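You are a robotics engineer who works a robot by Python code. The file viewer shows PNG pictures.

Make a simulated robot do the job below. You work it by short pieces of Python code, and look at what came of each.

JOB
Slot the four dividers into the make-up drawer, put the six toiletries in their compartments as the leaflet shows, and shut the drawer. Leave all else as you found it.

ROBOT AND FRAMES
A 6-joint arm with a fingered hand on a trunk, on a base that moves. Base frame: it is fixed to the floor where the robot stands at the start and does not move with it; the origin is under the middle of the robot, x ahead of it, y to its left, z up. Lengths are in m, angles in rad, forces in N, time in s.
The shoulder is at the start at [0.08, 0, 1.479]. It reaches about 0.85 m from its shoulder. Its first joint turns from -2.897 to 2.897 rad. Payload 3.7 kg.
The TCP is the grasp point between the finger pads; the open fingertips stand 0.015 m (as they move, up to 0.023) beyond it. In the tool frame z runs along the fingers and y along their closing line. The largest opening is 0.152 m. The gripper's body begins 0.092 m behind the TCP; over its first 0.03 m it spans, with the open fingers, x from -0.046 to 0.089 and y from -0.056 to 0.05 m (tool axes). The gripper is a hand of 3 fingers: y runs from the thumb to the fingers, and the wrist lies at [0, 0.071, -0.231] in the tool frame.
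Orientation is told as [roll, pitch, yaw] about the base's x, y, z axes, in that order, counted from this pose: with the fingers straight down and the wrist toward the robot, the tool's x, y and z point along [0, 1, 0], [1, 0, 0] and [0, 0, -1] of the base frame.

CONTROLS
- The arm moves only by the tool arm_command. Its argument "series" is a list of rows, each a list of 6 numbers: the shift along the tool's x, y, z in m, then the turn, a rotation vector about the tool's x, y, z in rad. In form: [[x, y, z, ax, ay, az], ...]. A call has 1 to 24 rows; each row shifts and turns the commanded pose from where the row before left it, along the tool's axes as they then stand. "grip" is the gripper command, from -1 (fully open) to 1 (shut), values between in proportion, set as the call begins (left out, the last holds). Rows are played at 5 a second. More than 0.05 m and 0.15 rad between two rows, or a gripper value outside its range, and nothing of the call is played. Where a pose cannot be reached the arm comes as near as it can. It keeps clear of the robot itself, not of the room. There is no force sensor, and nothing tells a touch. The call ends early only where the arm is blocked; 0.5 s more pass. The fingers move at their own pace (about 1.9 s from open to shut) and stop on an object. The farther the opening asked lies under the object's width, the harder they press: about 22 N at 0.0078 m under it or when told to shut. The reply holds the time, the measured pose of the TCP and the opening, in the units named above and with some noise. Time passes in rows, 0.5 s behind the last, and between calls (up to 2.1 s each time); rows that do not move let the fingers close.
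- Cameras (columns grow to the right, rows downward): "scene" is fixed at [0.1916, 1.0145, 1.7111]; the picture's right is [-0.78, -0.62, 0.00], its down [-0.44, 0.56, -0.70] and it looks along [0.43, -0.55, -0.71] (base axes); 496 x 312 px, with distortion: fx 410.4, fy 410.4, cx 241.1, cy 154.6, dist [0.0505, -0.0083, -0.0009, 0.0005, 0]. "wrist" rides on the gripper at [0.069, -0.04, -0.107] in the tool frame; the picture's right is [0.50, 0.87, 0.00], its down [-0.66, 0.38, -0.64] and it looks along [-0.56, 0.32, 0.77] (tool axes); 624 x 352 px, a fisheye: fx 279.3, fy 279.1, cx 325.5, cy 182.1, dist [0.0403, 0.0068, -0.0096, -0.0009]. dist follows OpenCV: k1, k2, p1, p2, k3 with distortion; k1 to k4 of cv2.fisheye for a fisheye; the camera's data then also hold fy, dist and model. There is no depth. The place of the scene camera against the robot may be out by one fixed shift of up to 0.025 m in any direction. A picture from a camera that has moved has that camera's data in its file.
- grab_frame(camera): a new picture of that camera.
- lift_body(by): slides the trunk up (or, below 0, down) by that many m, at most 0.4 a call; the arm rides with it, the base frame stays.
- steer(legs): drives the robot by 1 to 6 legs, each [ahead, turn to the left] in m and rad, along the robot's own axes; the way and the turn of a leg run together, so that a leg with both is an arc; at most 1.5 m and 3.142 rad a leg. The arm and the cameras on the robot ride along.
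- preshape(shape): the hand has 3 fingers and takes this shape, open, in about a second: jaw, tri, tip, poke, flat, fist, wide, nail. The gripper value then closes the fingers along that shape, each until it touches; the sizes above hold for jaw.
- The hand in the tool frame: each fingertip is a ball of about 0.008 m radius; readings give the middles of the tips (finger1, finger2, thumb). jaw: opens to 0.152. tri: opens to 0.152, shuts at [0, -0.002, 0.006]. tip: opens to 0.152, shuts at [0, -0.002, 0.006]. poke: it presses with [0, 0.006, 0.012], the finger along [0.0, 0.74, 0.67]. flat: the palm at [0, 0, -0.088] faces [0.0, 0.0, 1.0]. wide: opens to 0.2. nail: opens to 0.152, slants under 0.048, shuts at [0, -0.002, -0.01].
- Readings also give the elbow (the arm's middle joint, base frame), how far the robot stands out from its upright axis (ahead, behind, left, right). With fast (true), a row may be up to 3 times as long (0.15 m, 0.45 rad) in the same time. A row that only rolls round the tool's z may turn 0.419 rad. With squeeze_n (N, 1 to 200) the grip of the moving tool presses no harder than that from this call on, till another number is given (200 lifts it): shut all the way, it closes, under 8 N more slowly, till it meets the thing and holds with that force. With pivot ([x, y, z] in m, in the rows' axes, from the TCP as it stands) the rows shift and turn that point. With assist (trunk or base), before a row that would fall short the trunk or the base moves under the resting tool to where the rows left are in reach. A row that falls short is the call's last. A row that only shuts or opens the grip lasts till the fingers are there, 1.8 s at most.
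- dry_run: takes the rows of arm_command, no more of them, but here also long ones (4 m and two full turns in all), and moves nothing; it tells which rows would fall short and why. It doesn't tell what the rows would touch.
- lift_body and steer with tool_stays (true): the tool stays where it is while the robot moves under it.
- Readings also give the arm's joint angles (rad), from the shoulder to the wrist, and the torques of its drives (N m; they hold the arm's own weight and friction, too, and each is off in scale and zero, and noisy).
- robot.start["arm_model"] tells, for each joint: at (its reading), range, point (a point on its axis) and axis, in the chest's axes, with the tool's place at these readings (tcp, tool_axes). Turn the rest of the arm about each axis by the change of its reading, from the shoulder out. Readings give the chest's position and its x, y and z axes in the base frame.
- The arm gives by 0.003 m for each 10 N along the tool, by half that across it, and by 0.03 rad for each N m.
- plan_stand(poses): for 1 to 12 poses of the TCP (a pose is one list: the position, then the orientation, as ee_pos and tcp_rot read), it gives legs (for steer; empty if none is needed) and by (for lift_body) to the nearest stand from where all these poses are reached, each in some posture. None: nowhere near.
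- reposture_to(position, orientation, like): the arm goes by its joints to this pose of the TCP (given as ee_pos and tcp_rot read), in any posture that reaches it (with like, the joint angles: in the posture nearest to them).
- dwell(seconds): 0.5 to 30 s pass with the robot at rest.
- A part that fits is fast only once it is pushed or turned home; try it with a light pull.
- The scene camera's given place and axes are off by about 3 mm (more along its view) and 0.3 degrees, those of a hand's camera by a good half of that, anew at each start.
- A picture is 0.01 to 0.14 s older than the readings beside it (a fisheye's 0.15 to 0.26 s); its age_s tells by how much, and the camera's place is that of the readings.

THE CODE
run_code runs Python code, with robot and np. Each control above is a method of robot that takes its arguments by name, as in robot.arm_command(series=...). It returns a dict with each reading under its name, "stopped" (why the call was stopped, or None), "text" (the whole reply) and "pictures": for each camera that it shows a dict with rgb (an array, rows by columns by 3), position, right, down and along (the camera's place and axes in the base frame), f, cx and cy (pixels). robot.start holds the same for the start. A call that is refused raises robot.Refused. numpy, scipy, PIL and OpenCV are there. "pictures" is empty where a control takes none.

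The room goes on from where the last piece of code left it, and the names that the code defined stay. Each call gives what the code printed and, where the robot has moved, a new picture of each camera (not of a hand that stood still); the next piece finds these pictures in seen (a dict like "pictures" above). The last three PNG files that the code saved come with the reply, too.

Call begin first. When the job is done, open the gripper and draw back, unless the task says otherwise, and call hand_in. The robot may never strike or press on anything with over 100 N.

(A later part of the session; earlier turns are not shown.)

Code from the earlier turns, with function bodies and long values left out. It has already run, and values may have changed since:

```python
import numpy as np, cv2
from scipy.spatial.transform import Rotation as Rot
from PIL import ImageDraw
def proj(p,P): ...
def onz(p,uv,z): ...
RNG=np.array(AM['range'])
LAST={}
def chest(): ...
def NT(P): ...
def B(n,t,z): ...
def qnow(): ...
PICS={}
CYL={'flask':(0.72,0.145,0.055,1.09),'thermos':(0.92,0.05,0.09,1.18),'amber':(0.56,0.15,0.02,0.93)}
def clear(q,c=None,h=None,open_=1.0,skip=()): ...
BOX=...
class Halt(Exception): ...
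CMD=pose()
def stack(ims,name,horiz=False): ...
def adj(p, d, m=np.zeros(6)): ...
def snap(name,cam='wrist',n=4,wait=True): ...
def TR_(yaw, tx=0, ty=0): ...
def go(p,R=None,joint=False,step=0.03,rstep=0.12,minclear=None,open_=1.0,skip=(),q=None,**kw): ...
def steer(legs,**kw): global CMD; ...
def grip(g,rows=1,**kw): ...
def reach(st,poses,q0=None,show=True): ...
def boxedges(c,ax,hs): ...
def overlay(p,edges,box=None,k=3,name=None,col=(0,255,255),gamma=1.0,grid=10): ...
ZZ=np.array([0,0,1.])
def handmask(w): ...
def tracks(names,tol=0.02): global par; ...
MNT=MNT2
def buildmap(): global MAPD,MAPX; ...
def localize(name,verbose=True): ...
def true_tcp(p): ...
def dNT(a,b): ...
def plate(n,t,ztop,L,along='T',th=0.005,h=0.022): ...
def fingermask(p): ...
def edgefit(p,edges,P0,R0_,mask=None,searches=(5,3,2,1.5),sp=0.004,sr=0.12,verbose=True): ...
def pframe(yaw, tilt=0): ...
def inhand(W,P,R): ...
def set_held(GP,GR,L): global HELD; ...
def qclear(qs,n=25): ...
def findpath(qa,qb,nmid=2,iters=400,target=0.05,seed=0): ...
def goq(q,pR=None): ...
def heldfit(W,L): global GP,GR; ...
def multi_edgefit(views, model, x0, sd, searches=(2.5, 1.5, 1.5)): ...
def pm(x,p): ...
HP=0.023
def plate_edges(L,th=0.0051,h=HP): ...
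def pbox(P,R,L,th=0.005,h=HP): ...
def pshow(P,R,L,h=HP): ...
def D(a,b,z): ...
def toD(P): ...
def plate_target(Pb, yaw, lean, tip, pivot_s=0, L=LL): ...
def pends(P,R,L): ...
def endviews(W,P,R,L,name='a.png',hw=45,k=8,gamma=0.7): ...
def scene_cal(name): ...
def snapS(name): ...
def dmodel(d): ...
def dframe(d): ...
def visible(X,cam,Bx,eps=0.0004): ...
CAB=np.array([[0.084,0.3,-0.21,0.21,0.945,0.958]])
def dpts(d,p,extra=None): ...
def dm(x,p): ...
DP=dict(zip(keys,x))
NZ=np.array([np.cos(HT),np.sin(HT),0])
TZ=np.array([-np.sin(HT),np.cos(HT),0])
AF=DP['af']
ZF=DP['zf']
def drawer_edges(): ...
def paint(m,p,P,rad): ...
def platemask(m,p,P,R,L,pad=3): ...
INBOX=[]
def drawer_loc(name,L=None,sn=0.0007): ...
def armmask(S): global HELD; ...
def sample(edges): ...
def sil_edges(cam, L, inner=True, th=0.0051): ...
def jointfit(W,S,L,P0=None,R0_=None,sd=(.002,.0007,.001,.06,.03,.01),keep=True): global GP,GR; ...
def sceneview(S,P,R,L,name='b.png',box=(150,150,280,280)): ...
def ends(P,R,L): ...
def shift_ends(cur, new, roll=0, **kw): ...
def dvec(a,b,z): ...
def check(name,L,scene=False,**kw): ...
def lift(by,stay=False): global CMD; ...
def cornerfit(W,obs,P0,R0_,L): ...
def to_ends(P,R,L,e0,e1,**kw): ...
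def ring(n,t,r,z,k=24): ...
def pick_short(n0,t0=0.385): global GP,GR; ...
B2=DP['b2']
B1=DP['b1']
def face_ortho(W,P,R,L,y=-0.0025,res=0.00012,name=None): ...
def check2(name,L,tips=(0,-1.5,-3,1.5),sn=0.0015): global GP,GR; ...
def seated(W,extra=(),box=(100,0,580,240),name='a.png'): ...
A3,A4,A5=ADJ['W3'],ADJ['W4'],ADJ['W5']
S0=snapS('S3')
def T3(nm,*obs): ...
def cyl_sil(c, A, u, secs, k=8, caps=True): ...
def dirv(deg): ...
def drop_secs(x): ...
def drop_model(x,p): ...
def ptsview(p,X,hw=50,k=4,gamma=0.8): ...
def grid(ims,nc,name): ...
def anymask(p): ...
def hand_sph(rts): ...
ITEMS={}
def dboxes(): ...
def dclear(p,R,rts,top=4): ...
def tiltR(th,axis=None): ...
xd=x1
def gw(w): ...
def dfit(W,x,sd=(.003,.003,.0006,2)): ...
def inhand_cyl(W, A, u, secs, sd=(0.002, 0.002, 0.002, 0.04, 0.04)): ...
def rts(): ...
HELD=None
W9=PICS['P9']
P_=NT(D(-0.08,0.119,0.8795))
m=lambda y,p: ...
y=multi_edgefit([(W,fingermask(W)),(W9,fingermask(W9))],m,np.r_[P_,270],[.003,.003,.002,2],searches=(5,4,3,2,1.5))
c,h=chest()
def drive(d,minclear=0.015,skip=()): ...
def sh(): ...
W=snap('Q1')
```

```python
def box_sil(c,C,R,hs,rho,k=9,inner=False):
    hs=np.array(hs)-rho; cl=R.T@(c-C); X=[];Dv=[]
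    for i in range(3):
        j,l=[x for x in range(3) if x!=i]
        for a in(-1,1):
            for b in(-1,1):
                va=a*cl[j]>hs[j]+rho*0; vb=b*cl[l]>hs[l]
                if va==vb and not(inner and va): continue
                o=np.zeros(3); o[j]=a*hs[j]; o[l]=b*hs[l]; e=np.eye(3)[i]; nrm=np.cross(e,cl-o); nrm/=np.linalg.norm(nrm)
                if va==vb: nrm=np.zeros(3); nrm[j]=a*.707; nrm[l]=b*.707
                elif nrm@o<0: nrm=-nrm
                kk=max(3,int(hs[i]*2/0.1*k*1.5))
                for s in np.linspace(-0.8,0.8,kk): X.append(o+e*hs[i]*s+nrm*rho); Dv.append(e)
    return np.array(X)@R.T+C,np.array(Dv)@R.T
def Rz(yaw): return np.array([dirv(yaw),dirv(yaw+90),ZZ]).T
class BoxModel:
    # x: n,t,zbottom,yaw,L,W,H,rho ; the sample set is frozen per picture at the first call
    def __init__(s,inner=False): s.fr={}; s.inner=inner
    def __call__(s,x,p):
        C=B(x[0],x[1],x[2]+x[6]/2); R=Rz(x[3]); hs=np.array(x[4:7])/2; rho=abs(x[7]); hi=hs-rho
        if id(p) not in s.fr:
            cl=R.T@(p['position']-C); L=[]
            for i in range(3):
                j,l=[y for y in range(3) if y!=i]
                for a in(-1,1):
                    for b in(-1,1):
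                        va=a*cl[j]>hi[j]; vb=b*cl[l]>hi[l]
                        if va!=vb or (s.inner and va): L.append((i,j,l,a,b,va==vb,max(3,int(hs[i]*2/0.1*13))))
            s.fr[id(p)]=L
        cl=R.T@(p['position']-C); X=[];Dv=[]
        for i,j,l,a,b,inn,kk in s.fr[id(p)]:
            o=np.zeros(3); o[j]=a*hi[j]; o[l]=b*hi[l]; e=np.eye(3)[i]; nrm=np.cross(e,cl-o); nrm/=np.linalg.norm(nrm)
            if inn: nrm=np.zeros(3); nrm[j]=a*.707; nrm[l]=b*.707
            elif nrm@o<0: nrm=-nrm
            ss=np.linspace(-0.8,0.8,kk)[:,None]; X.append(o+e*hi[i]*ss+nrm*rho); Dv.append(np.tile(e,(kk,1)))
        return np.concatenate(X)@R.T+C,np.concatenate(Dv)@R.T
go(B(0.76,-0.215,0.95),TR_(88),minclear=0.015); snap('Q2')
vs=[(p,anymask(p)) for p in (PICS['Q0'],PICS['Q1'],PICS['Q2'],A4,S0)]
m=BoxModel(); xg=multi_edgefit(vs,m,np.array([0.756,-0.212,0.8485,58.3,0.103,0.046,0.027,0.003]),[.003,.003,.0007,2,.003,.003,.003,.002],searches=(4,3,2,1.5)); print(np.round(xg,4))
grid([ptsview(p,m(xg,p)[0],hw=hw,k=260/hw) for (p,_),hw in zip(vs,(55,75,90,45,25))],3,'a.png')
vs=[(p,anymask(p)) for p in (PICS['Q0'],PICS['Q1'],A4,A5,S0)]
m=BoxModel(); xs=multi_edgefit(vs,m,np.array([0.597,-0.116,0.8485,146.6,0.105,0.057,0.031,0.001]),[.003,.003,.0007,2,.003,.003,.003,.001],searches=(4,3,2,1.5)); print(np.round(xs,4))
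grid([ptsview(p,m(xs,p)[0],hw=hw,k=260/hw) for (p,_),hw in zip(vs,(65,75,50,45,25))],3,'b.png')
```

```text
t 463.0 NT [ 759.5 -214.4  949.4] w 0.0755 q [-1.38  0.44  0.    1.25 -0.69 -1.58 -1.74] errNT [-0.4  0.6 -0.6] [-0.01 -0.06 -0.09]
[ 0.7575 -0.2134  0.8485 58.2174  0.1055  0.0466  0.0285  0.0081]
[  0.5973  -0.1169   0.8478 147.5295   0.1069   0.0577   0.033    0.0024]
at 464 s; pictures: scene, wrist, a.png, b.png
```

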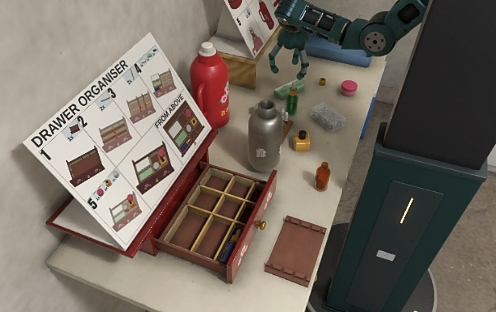

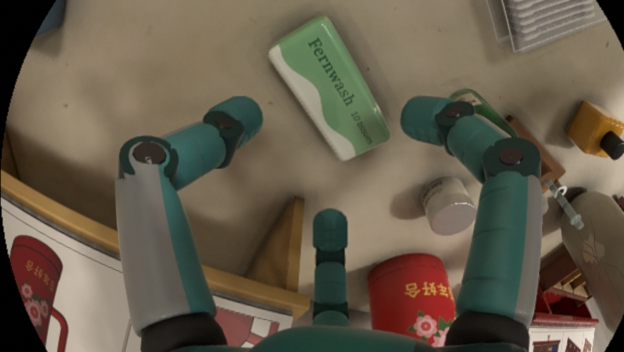

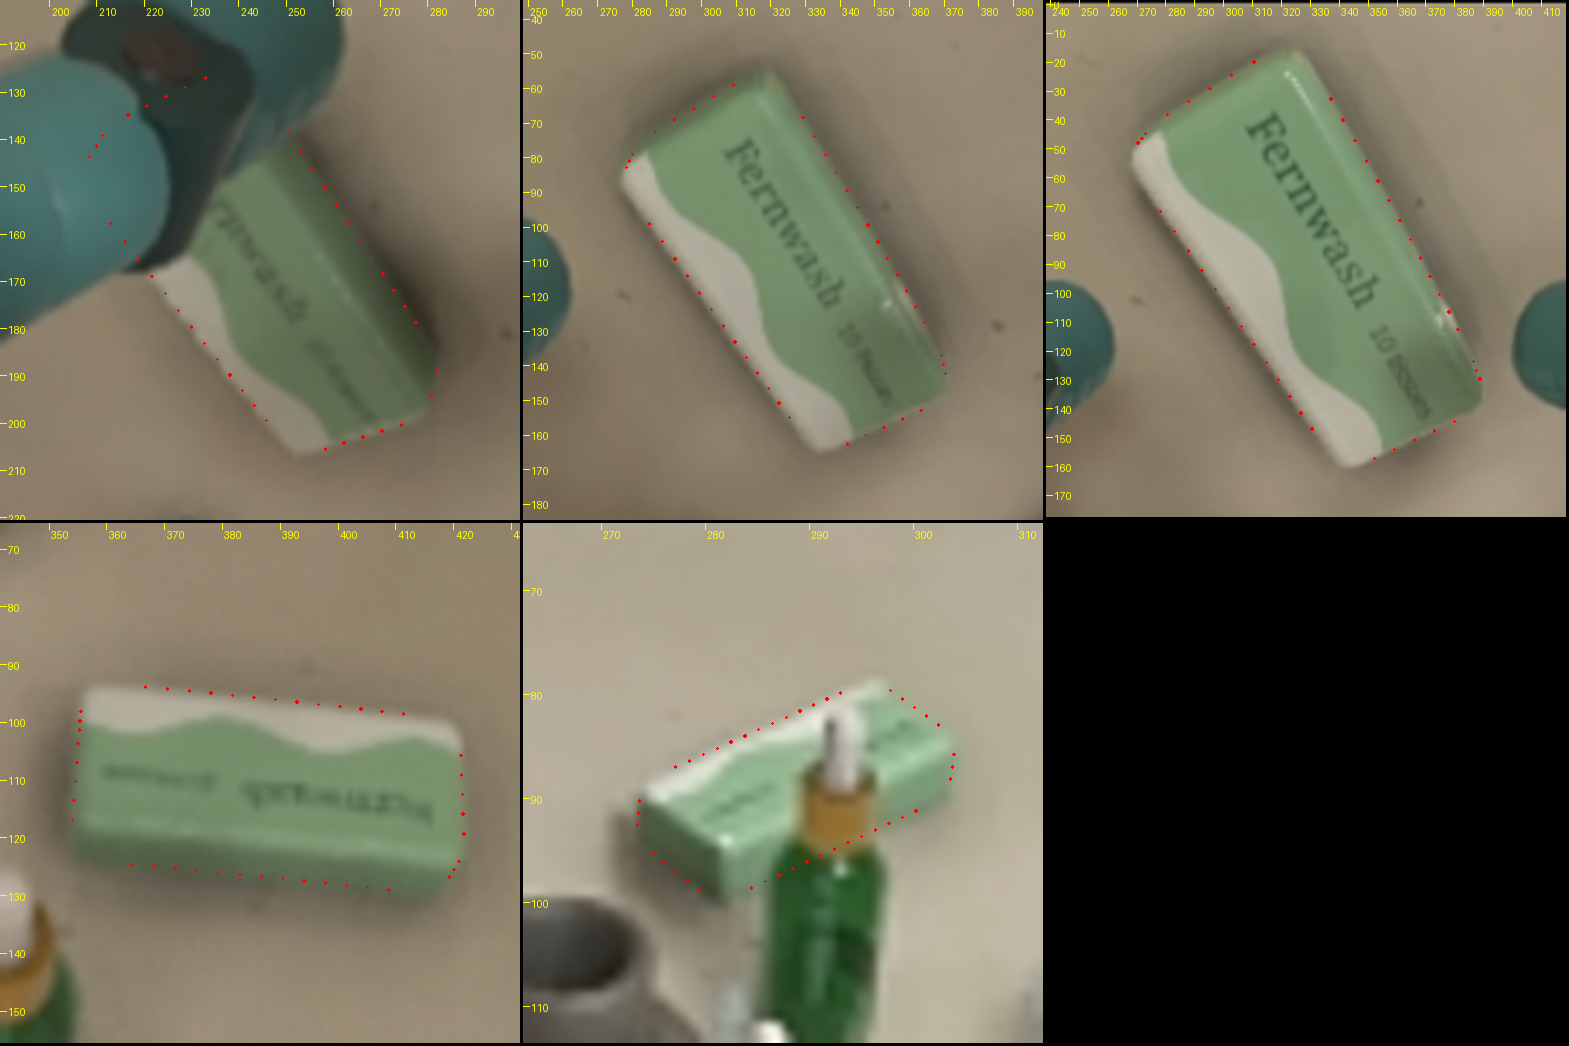

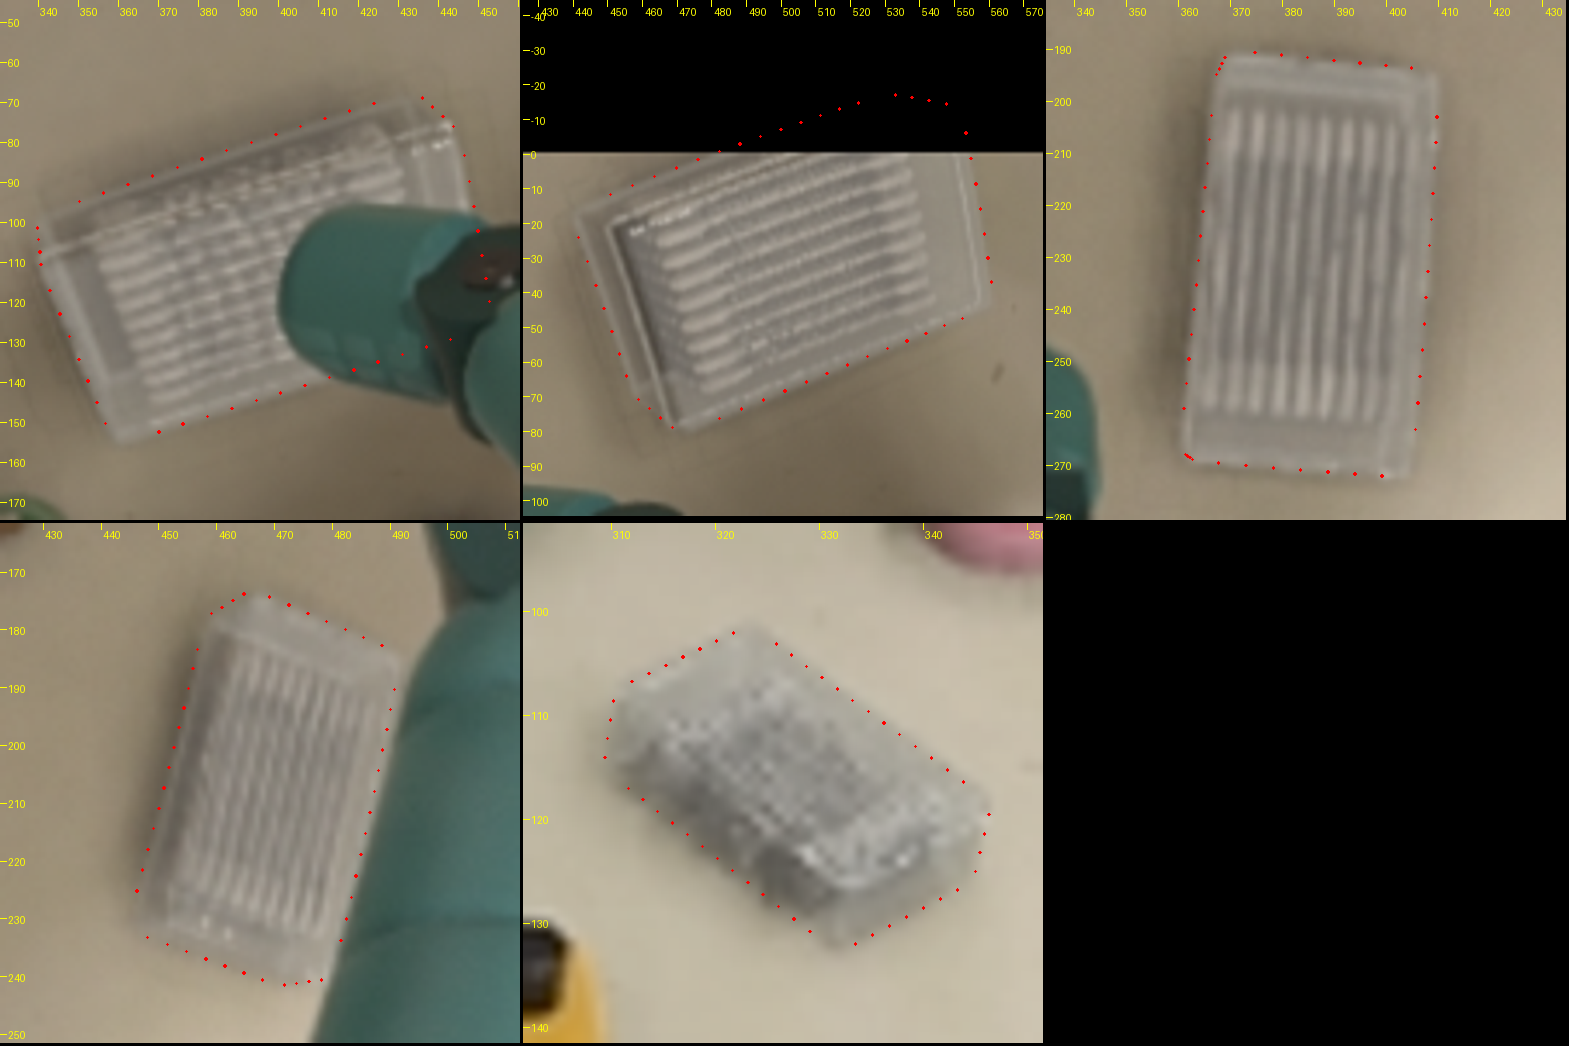

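```python
def bfit(W,x,sd=(.003,.003,.0005,2),views=None):
    bm=BoxModel(); m=lambda y,p: bm(np.r_[y,x[4:]],p)
    y=multi_edgefit(views or [(W,fingermask(W))],m,x[:4],sd,searches=(4,3,2,1.5)); return np.r_[y,x[4:]],m(y,W)[0]
def box_grasp(x,h,r): return B(x[0],x[1],x[2]+h+0.006)+dirv(x[3]-90)*r/4,TR_(x[3]+30)
grip(gw(0.086))
p,R=box_grasp(xg,0.020,0.040)
go(p+[0,0,0.035],R,step=0.015,minclear=0.008,skip=('green',))
W=snap('Q3'); x2,X=bfit(W,xg); print(np.round(x2[:4],4),dNT(true_tcp(W),CMD))
off=true_tcp(W)[0]-CMD[0]; p,R=box_grasp(x2,0.020,0.040); p[2]=0.8745
go(p-off*[1,1,0.5],R,step=0.008,minclear=0.003,skip=('green',))
W=snap('Q4'); x3,X=bfit(W,x2); print(np.round(x3[:4],4),dNT(true_tcp(W),CMD))
tp,tR=true_tcp(W); print('box centre rel. tcp (along, across, z)',Rz(x3[3]).T@(B(x3[0],x3[1],x3[2])-tp)*1000)
ptsview(W,X,hw=150,k=3.5).save('a.png')
```

```text
grip -0.13157894736842102 w 0.0844 [[0.0437, 0.0251, 0.007], [-0.0437, 0.0249, 0.0059], [-0.0002, -0.0507, 0.0055]] None
t 465.3 NT [ 765.7 -218.5  907.3] w 0.0855 q [-1.38  0.48  0.    1.03 -0.7  -1.43 -1.64] errNT [-0.3  0.2 -2.2] [0.12 0.05 0.32]
[ 0.7558 -0.2128  0.8484 58.4746] (array([ 0.95,  0.63, -2.29]), array([0.25, 0.03, 0.25]))
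t 467.6 NT [ 764.3 -218.5  874.5] w 0.0855 q [-1.38  0.52  0.    0.83 -0.72 -1.31 -1.53] errNT [ 0.9  0.3 -1.1] [0.12 0.05 0.07]
[ 0.7568 -0.2139  0.848  58.2145] (array([ 2.45, -0.16, -0.67]), array([ 0.21,  0.09, -0.13]))
box centre rel. tcp (along, across, z) [ -0.5667  10.2829 -26.9963]
at 468 s; pictures: scene, wrist, a.png
```

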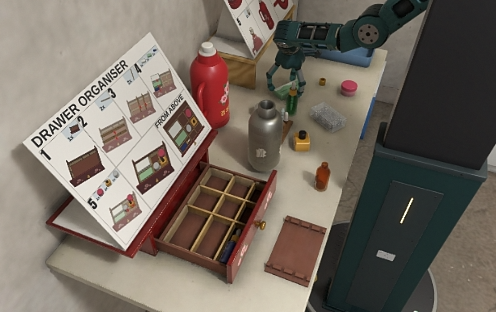

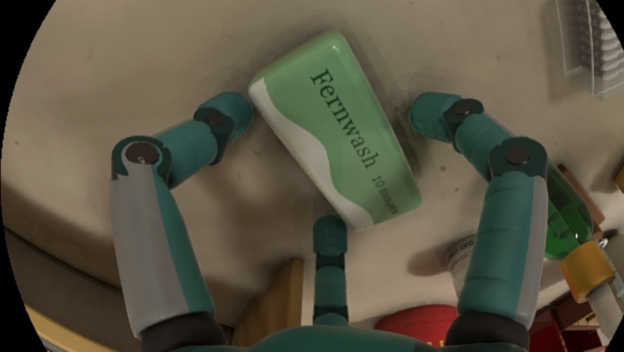

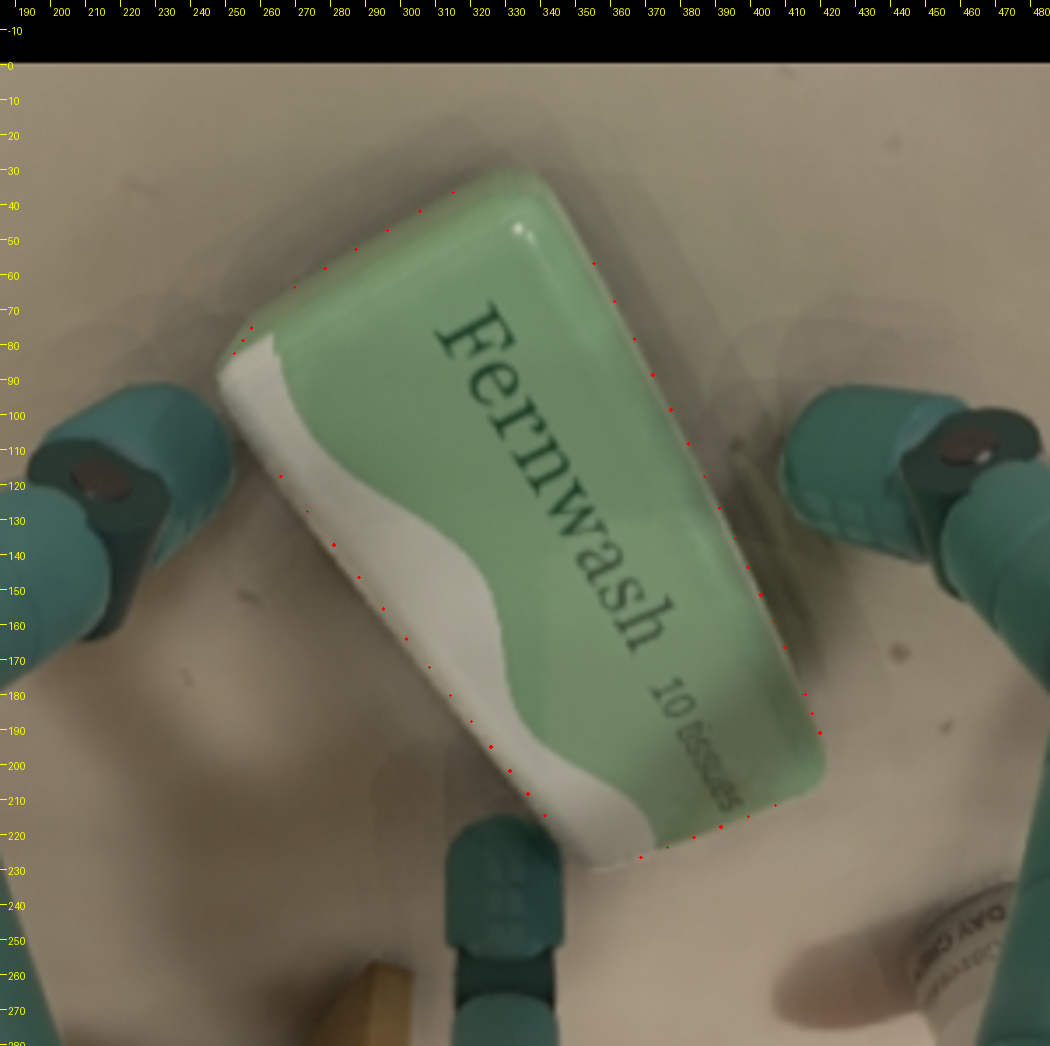

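```python
def box_in_hand(W,x):
    tp,tR=true_tcp(W); return tR.T@(B(x[0],x[1],x[2]+x[6]/2)-tp),tR.T@Rz(x[3])
def held_box_fit(W,HC,HR,x,sd=(.002,.002,.001,.02,.01,.03)):
    tp,tR=true_tcp(W); C0=tp+tR@HC; R0_=tR@HR
    X0,D0=box_sil(W['position'],np.zeros(3)+C0,R0_,np.array(x[4:7])/2,abs(x[7])); Xl=(X0-C0)@R0_; Dl=D0@R0_
    def tf(y): return C0+R0_@y[:3],R0_@Rot.from_rotvec(y[3:]).as_matrix()
    def m(y,p):
        C,R=tf(y); return Xl@R.T+C,Dl@R.T
    y=multi_edgefit([(W,fingermask(W))],m,np.zeros(6),sd,searches=(4,3,2,1.5)); print('  in-hand change',np.round(y[:3]*1000,2),np.round(np.degrees(y[3:]),2))
    C,R=tf(y); return tR.T@(C-tp),tR.T@R,m(y,W)[0]
grip(gw(0.069),rows=3,squeeze_n=12)
grip(gw(0.056),rows=5)
W=snap('Q5'); x4,X=bfit(W,x3); print(np.round(x4[:4],4),dNT(true_tcp(W),CMD)); HC,HR=box_in_hand(W,x4); im1=ptsview(W,X,hw=130,k=3)
go(CMD[0]+[0,0,0.012],step=0.003)
W=snap('Q6'); c_,r_,X=held_box_fit(W,HC,HR,xg); print(HC,LAST['fingertips'],LAST['gripper_width'])
grid([im1,ptsview(W,X,hw=130,k=3)],2,'a.png')
```

```text
grip 0.09210526315789469 w 0.0704 [[0.0375, 0.022, 0.0062], [-0.0373, 0.0218, 0.0056], [0.0003, -0.0428, 0.006]] None
grip 0.26315789473684204 w 0.0593 [[0.0361, 0.0213, 0.0052], [-0.0287, 0.0161, 0.004], [0.0006, -0.0337, 0.0054]] None
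[ 0.7554 -0.2122  0.8483 59.0916] (array([ 2.54, -0.12, -0.64]), array([ 0.24,  0.09, -0.12]))
t 473.4 NT [ 762.2 -218.8  886.5] w 0.0591 q [-1.37  0.49  0.    0.92 -0.71 -1.36 -1.58] errNT [-1.1  0.  -1.1] [0.12 0.11 0.07]
  in-hand change [-0.34  0.13  1.02] [-0.65  0.86 -0.21]
[0.0107 0.0062 0.0125] [[0.0361, 0.0213, 0.0052], [-0.027, 0.0163, 0.0051], [0.0006, -0.0337, 0.0054]] 0.0589
at 474 s; pictures: scene, wrist, a.png
```

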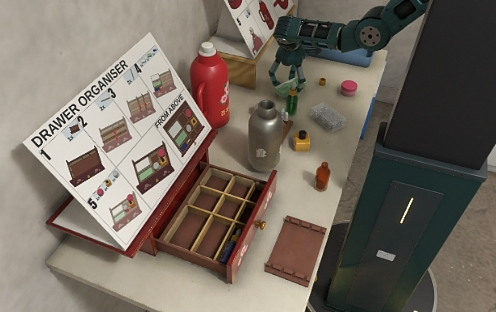

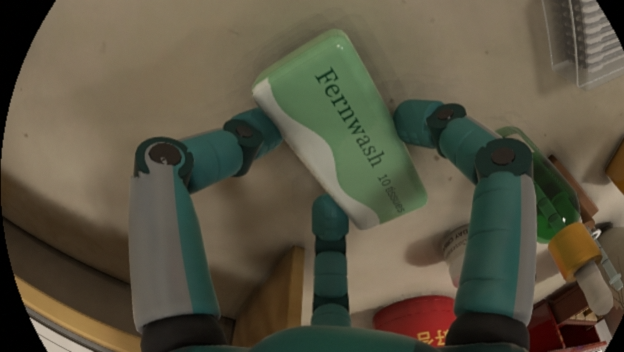

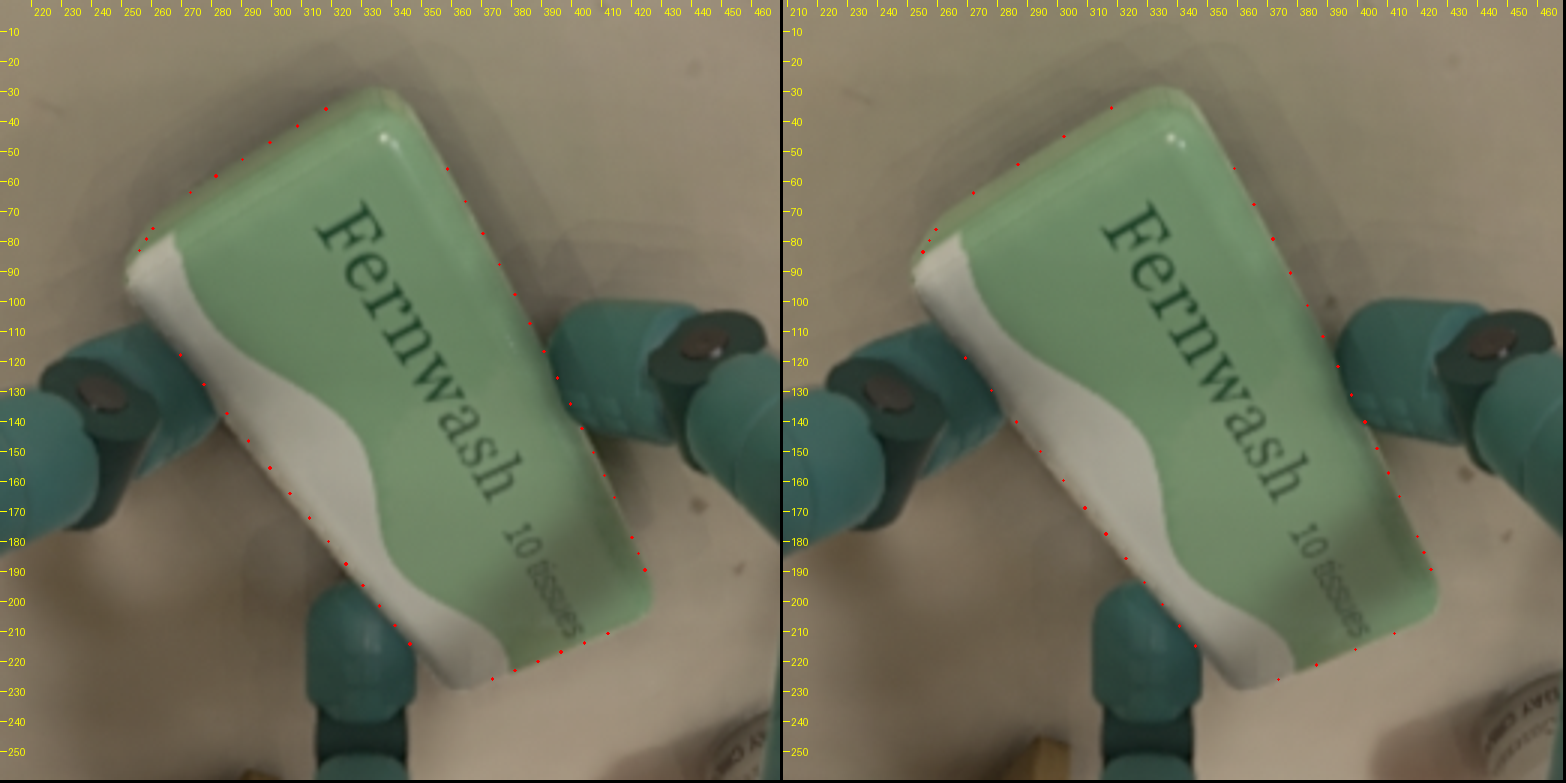

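```python
def set_held_box(HC,HR,x):
    global HELD
    P=np.array([[a*(x[4]/2-0.008),b*(x[5]/2-0.008),-(x[6]/2-0.008)] for a in np.linspace(-1,1,5) for b in(-1,1)]); HELD=(P@HR.T+HC,np.full(len(P),0.012))
CYL.pop('green'); set_held_box(HC,HR,xg)
go(B(0.755,-0.225,0.95),step=0.02,minclear=0.0,skip=('table',))
go(B(0.72,-0.24,1.015),step=0.03,minclear=0.01)
go(B(0.545,sh()[1]-0.15,1.015),TR_(105),minclear=0.015)
W=snap('Q7'); held_box_fit(W,HC,HR,xg)
drive(-0.42)
def box_place(Cc,Rb): Rt=Rb@HR.T; return Cc-Rt@HC,Rt
pp,Rp=box_place(D(-0.0299,0.0674,0.881+xg[6]/2),Rz(90))
go(B(0.58,0.33,1.015),TR_(118),minclear=0.015)
go(pp+[0,0,0.085],Rp,minclear=0.01)
go(pp+[0,0,0.03],Rp,step=0.02)
def box_check(name,x,sn=0.0012):
    snap(name); p=PICS[name]; tp,tR=true_tcp(p)
    W=drawer_loc_masked(name,[tp+tR@(HC+HR@(np.array([a,b,c])*x[4:7]/2)) for a in(-1,0,1) for b in(-1,1) for c in(-1,1)],sn)
    c_,r_,X=held_box_fit(W,HC,HR,x); tp,tR=true_tcp(W); C=tp+tR@c_; R=tR@r_
    print('  bottom corners',np.round(toD([C+R@(np.array([a,b,-1])*x[4:7]/2) for a,b in((1,1),(1,-1),(-1,-1),(-1,1))])*1000,1).tolist()); print('  ',dclear(tp,tR,rts()))
    im=overlay(W,drawer_edges(),(100,0,540,280),3.5,gamma=0.7,grid=20); d=ImageDraw.Draw(im)
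    for u in proj(W,X):
        a,b=(u+.5-np.array([100,0]))*3.5; d.ellipse([a-1.5,b-1.5,a+1.5,b+1.5],fill=(255,0,0))
    im.save('a.png'); return W,C,R
def drawer_loc_masked(name,pts,sn=0.0012):
    p=PICS[name]; p=adj(p['raw'],np.zeros(6),MNT)|{'raw':p['raw']}; m=fingermask(p); m[315:]=0
    if pts is not None and len(pts):
        h=cv2.convexHull(proj(p,np.array(pts)).astype(np.int32)); mm=np.zeros_like(m); cv2.fillConvexPoly(mm,h,255); m[cv2.dilate(mm,np.ones((9,9),np.uint8))>0]=0
    X,Dv,v=dpts(DP,p,np.array(INBOX+[tuple(b) for b in ITEMS.values()])); X,Dv=X[v],Dv[v]
    # add the dividers' top edges
    Ex=[((a+s*0.00225,-0.12,ZF+HP),(a+s*0.00225,0.12,ZF+HP),16) for a in(0,AF) for s in(-1,1)]+[((-0.09,b+s*0.00225,ZF+HP),(0.062,b+s*0.00225,ZF+HP),11) for b in(B1,B2) for s in(-1,1)]
    X2,D2=sample(Ex); o,Rd=dframe(DP); v2=visible(X2+[0,0,0.0003],Rd.T@(p['position']-o),np.r_[dmodel(DP)[2],CAB,np.array([tuple(b) for b in ITEMS.values()])])
    X=np.r_[X,(X2@Rd.T+o)[v2]]; Dv=np.r_[Dv,(D2@Rd.T)[v2]]; c=p['position']
    def model(x,_):
        Rr=Rot.from_rotvec(x[3:]).as_matrix(); return (X-c-(x[0]*NZ+x[1]*TZ+x[2]*ZZ))@Rr+c,Dv@Rr
    x=multi_edgefit([(p,m)],model,np.zeros(6),[sn,.0009,.0007,.0013,.0013,.0013],searches=(3,2,1.5))
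    q=adj(p,np.r_[x[0]*NZ+x[1]*TZ+x[2]*ZZ,x[3:]]); PICS[name]=q
    print('drawer_loc shift',np.round(x[:3]*1000,2),np.round(np.degrees(x[3:]),2),' tcp-cmd',*dNT(true_tcp(q),p['cmd'])); return q
W,C,R=box_check('Q8',xg)
```

```text
t 475.1 NT [ 755.9 -224.8  949. ] w 0.0592 q [-1.36  0.43  0.    1.26 -0.68 -1.56 -1.78] errNT [ 0.9  0.3 -1. ] [0.12 0.05 0.07]
t 476.1 NT [ 720.4 -238.9 1014.2] w 0.0591 q [-1.31  0.36  0.    1.63 -0.69 -1.76 -2.  ] errNT [ 0.4  1.  -0.8] [ 0.12 -0.06  0.07]
t 477.8 NT [ 546.2 -218.6 1015. ] w 0.0591 q [-1.17 -0.17  0.    2.31 -0.54 -1.66 -2.4 ] errNT [1.2 0.6 0. ] [ 0.11  0.03 -0.13]
  in-hand change [-0.49 -0.24  1.21] [-0.72 -0.34  0.73]
drive clearance ('amber', 0.035)
base NT [0.315 0.432] head(table) deg -89.3 chest [0.3194 0.4329 1.4781] tcp [0.5388 0.2035 1.0156]
[-1.17 -0.17  0.    2.31 -0.55 -1.66 -2.39]
t 483.3 NT [ 578.9  331.8 1015.7] w 0.0592 q [-1.73 -0.13  0.    2.27 -0.68 -1.82 -2.16] errNT [-1.2  1.8  0.7] [-0.01  0.13 -0.01]
t 485.3 NT [751.4 445.2 991.9] w 0.0589 q [-1.92  0.4   0.    1.48 -0.7  -1.72 -1.88] errNT [ 0.7  1.7 -0.8] [0.03 0.03 0.22]
t 486.4 NT [749.6 445.4 936.9] w 0.0585 q [-1.92  0.38  0.    1.3  -0.69 -1.57 -1.75] errNT [-1.1  1.9 -0.8] [0.13 0.09 0.22]
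drawer_loc shift [ 0.47 -0.31  0.07] [-0.01 -0.01  0.02]  tcp-cmd [-0.37  1.71 -0.95] [ 0.08 -0.12  0.21]
  in-hand change [-0.72  0.21  1.32] [-0.66  0.69 -0.18]
  bottom corners [[-53.6, 121.0, 910.5], [-7.0, 121.0, 911.1], [-6.9, 15.5, 912.2], [-53.6, 15.4, 911.6]]
   [(27.4, 'panel', 'f0.0.0.7'), (28.1, 'blue', 'f0.0.0.0'), (31.6, 'L1', 'f2.0.0.0'), (31.9, 'L2', 'f0.0.0.0')]
at 487 s; pictures: scene, wrist, a.png
```

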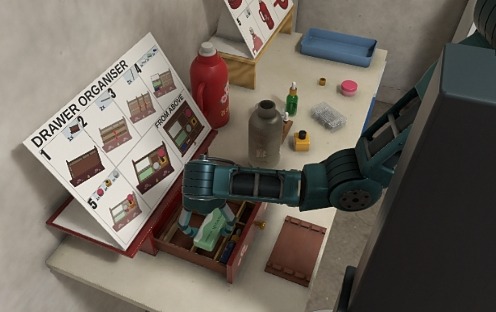

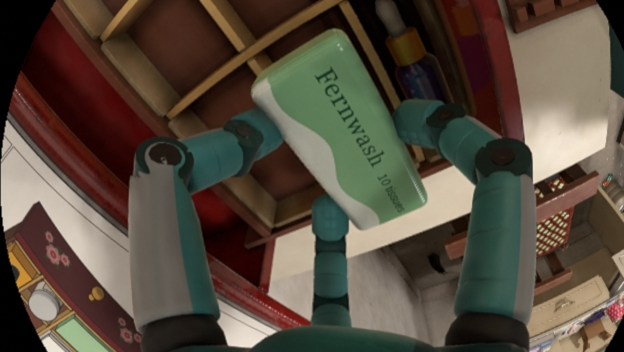

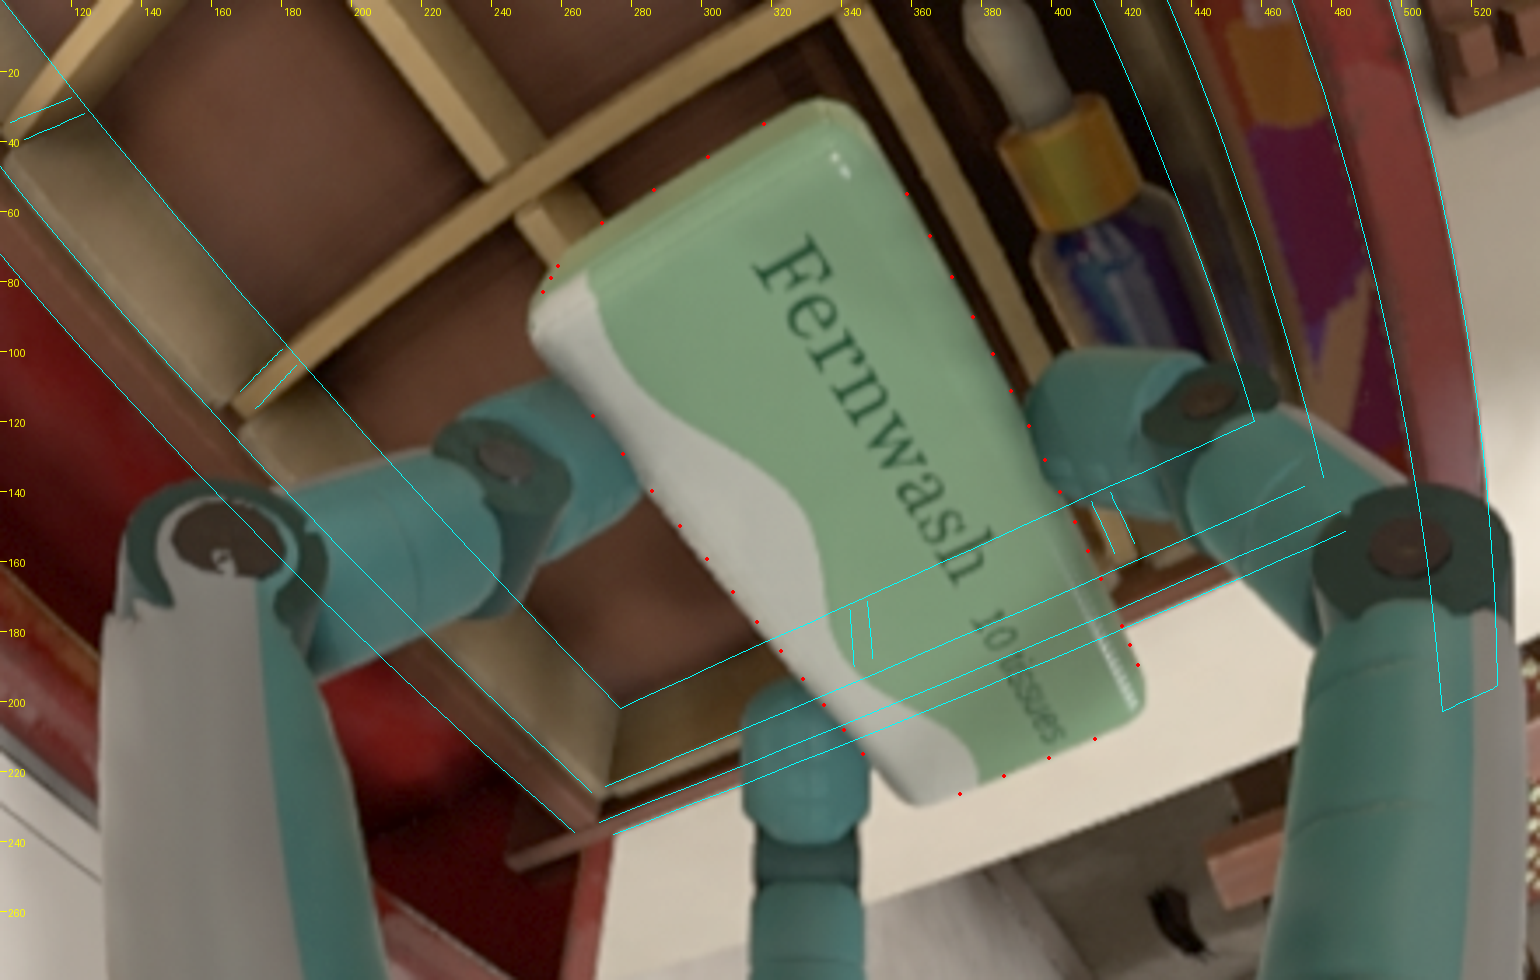

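```python
ITEMS['blue']=np.array([-0.089,-0.071,0.018,0.122,ZF,0.892])
go(CMD[0]+dvec(0.4,-1.0,-18),step=0.006)
go(CMD[0]+dvec(0,0,-11),step=0.003)
W,C,R=box_check('Q9',xg); print(LAST['joint torques'],LAST['fingertips'])
```

```text
t 487.9 NT [751.9 443.2 918.7] w 0.0589 q [-1.92  0.39  0.    1.22 -0.69 -1.51 -1.71] errNT [ 0.7  0.7 -1. ] [0.03 0.03 0.22]
t 489.0 NT [752.  444.9 909. ] w 0.0589 q [-1.92  0.39  0.    1.17 -0.69 -1.48 -1.68] errNT [0.8 2.4 0.3] [0.03 0.03 0.22]
drawer_loc shift [ 0.18 -0.27 -0.57] [ 0.01 -0.02  0.06]  tcp-cmd [ 0.47  1.29 -0.12] [ 0.14 -0.12  0.23]
  in-hand change [-0.91  0.4   2.06] [-0.36  0.59  0.18]
  bottom corners [[-53.0, 119.2, 883.3], [-6.3, 119.6, 883.7], [-5.6, 14.0, 884.5], [-52.2, 13.7, 884.1]]
   [(3.4, 'L1', 'f2.0.0.0'), (3.7, 'L2', 'f0.0.0.0'), (4.8, 'blue', 'f0.0.0.0'), (16.2, 'panel', 'f0.1.0.8')]
[0.25, 10.74, 0.79, 4.51, -0.66, 0.02, 0.05] [[0.0361, 0.0213, 0.0052], [-0.0265, 0.0156, 0.0061], [0.0006, -0.0337, 0.0054]]
at 490 s; pictures: scene, wrist, a.png
```

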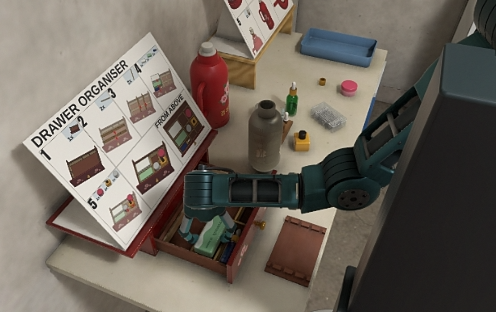

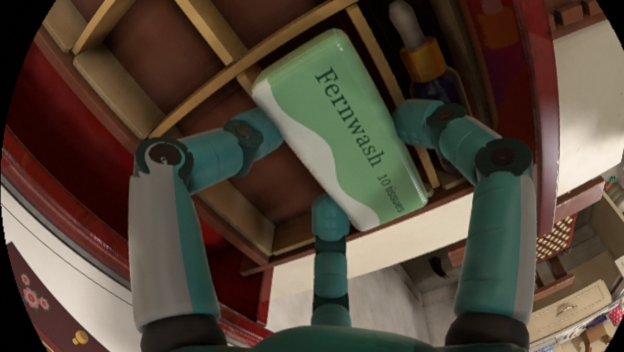

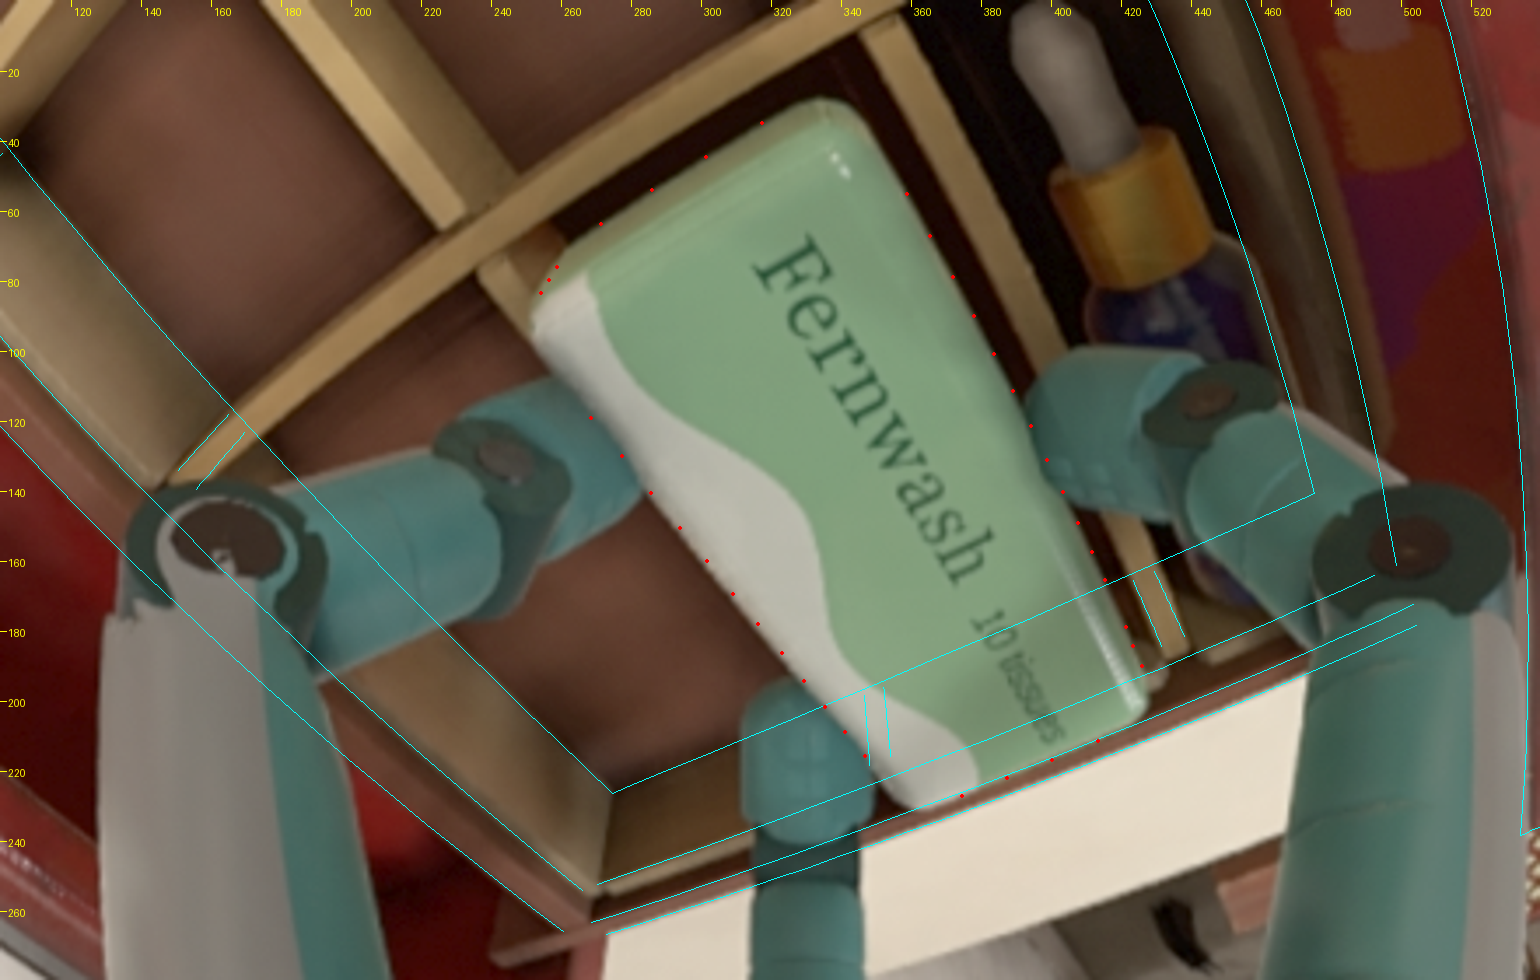

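```python
go(CMD[0]+dvec(-0.4,0,-2.2),step=0.001)
grip(gw(0.063),rows=3); grip(gw(0.070),rows=3); HELD=None
go(CMD[0]+[0,0,0.03],step=0.008)
snap('Q10'); xg2=np.r_[NT(D(-0.0299,0.0674,ZF)),90,xg[4:]]
def box_corners(x): return [B(x[0],x[1],x[2]+x[6]/2)+Rz(x[3])@(np.array([a,b,c])*x[4:7]/2) for a in(-1,0,1) for b in(-1,1) for c in(-1,1)]
W=drawer_loc_masked('Q10',box_corners(xg2)); xg2,X=bfit(W,xg2,sd=(.002,.002,.003,2)); print(toD(B(*xg2[:3])),xg2[3])
ptsview(W,X,hw=150,k=4).save('a.png')
```

```text
t 490.3 NT [750.3 445.  906.8] w 0.0589 q [-1.92  0.39  0.    1.17 -0.69 -1.47 -1.67] errNT [-0.4  2.5  0.3] [ 0.09 -0.07  0.22]
grip 0.17105263157894735 w 0.0638 [[0.0351, 0.0204, 0.007], [-0.0358, 0.0211, 0.0073], [0.0002, -0.0416, 0.0074]] None
grip 0.07894736842105254 w 0.0705 [[0.0373, 0.0207, 0.0057], [-0.0371, 0.0224, 0.0059], [0.0002, -0.0434, 0.006]] None
t 493.8 NT [750.5 443.4 936. ] w 0.0701 q [-1.92  0.38  0.    1.3  -0.69 -1.56 -1.75] errNT [-0.3  0.9 -0.5] [ 0.09 -0.07  0.22]
drawer_loc shift [-0.04  0.69 -0.39] [-0.03 -0.06  0.03]  tcp-cmd [ 0.26  1.67 -0.94] [ 0.06 -0.1   0.17]
[-0.0294  0.0668  0.8657] 87.80232282116899
at 494 s; pictures: scene, wrist, a.png
```

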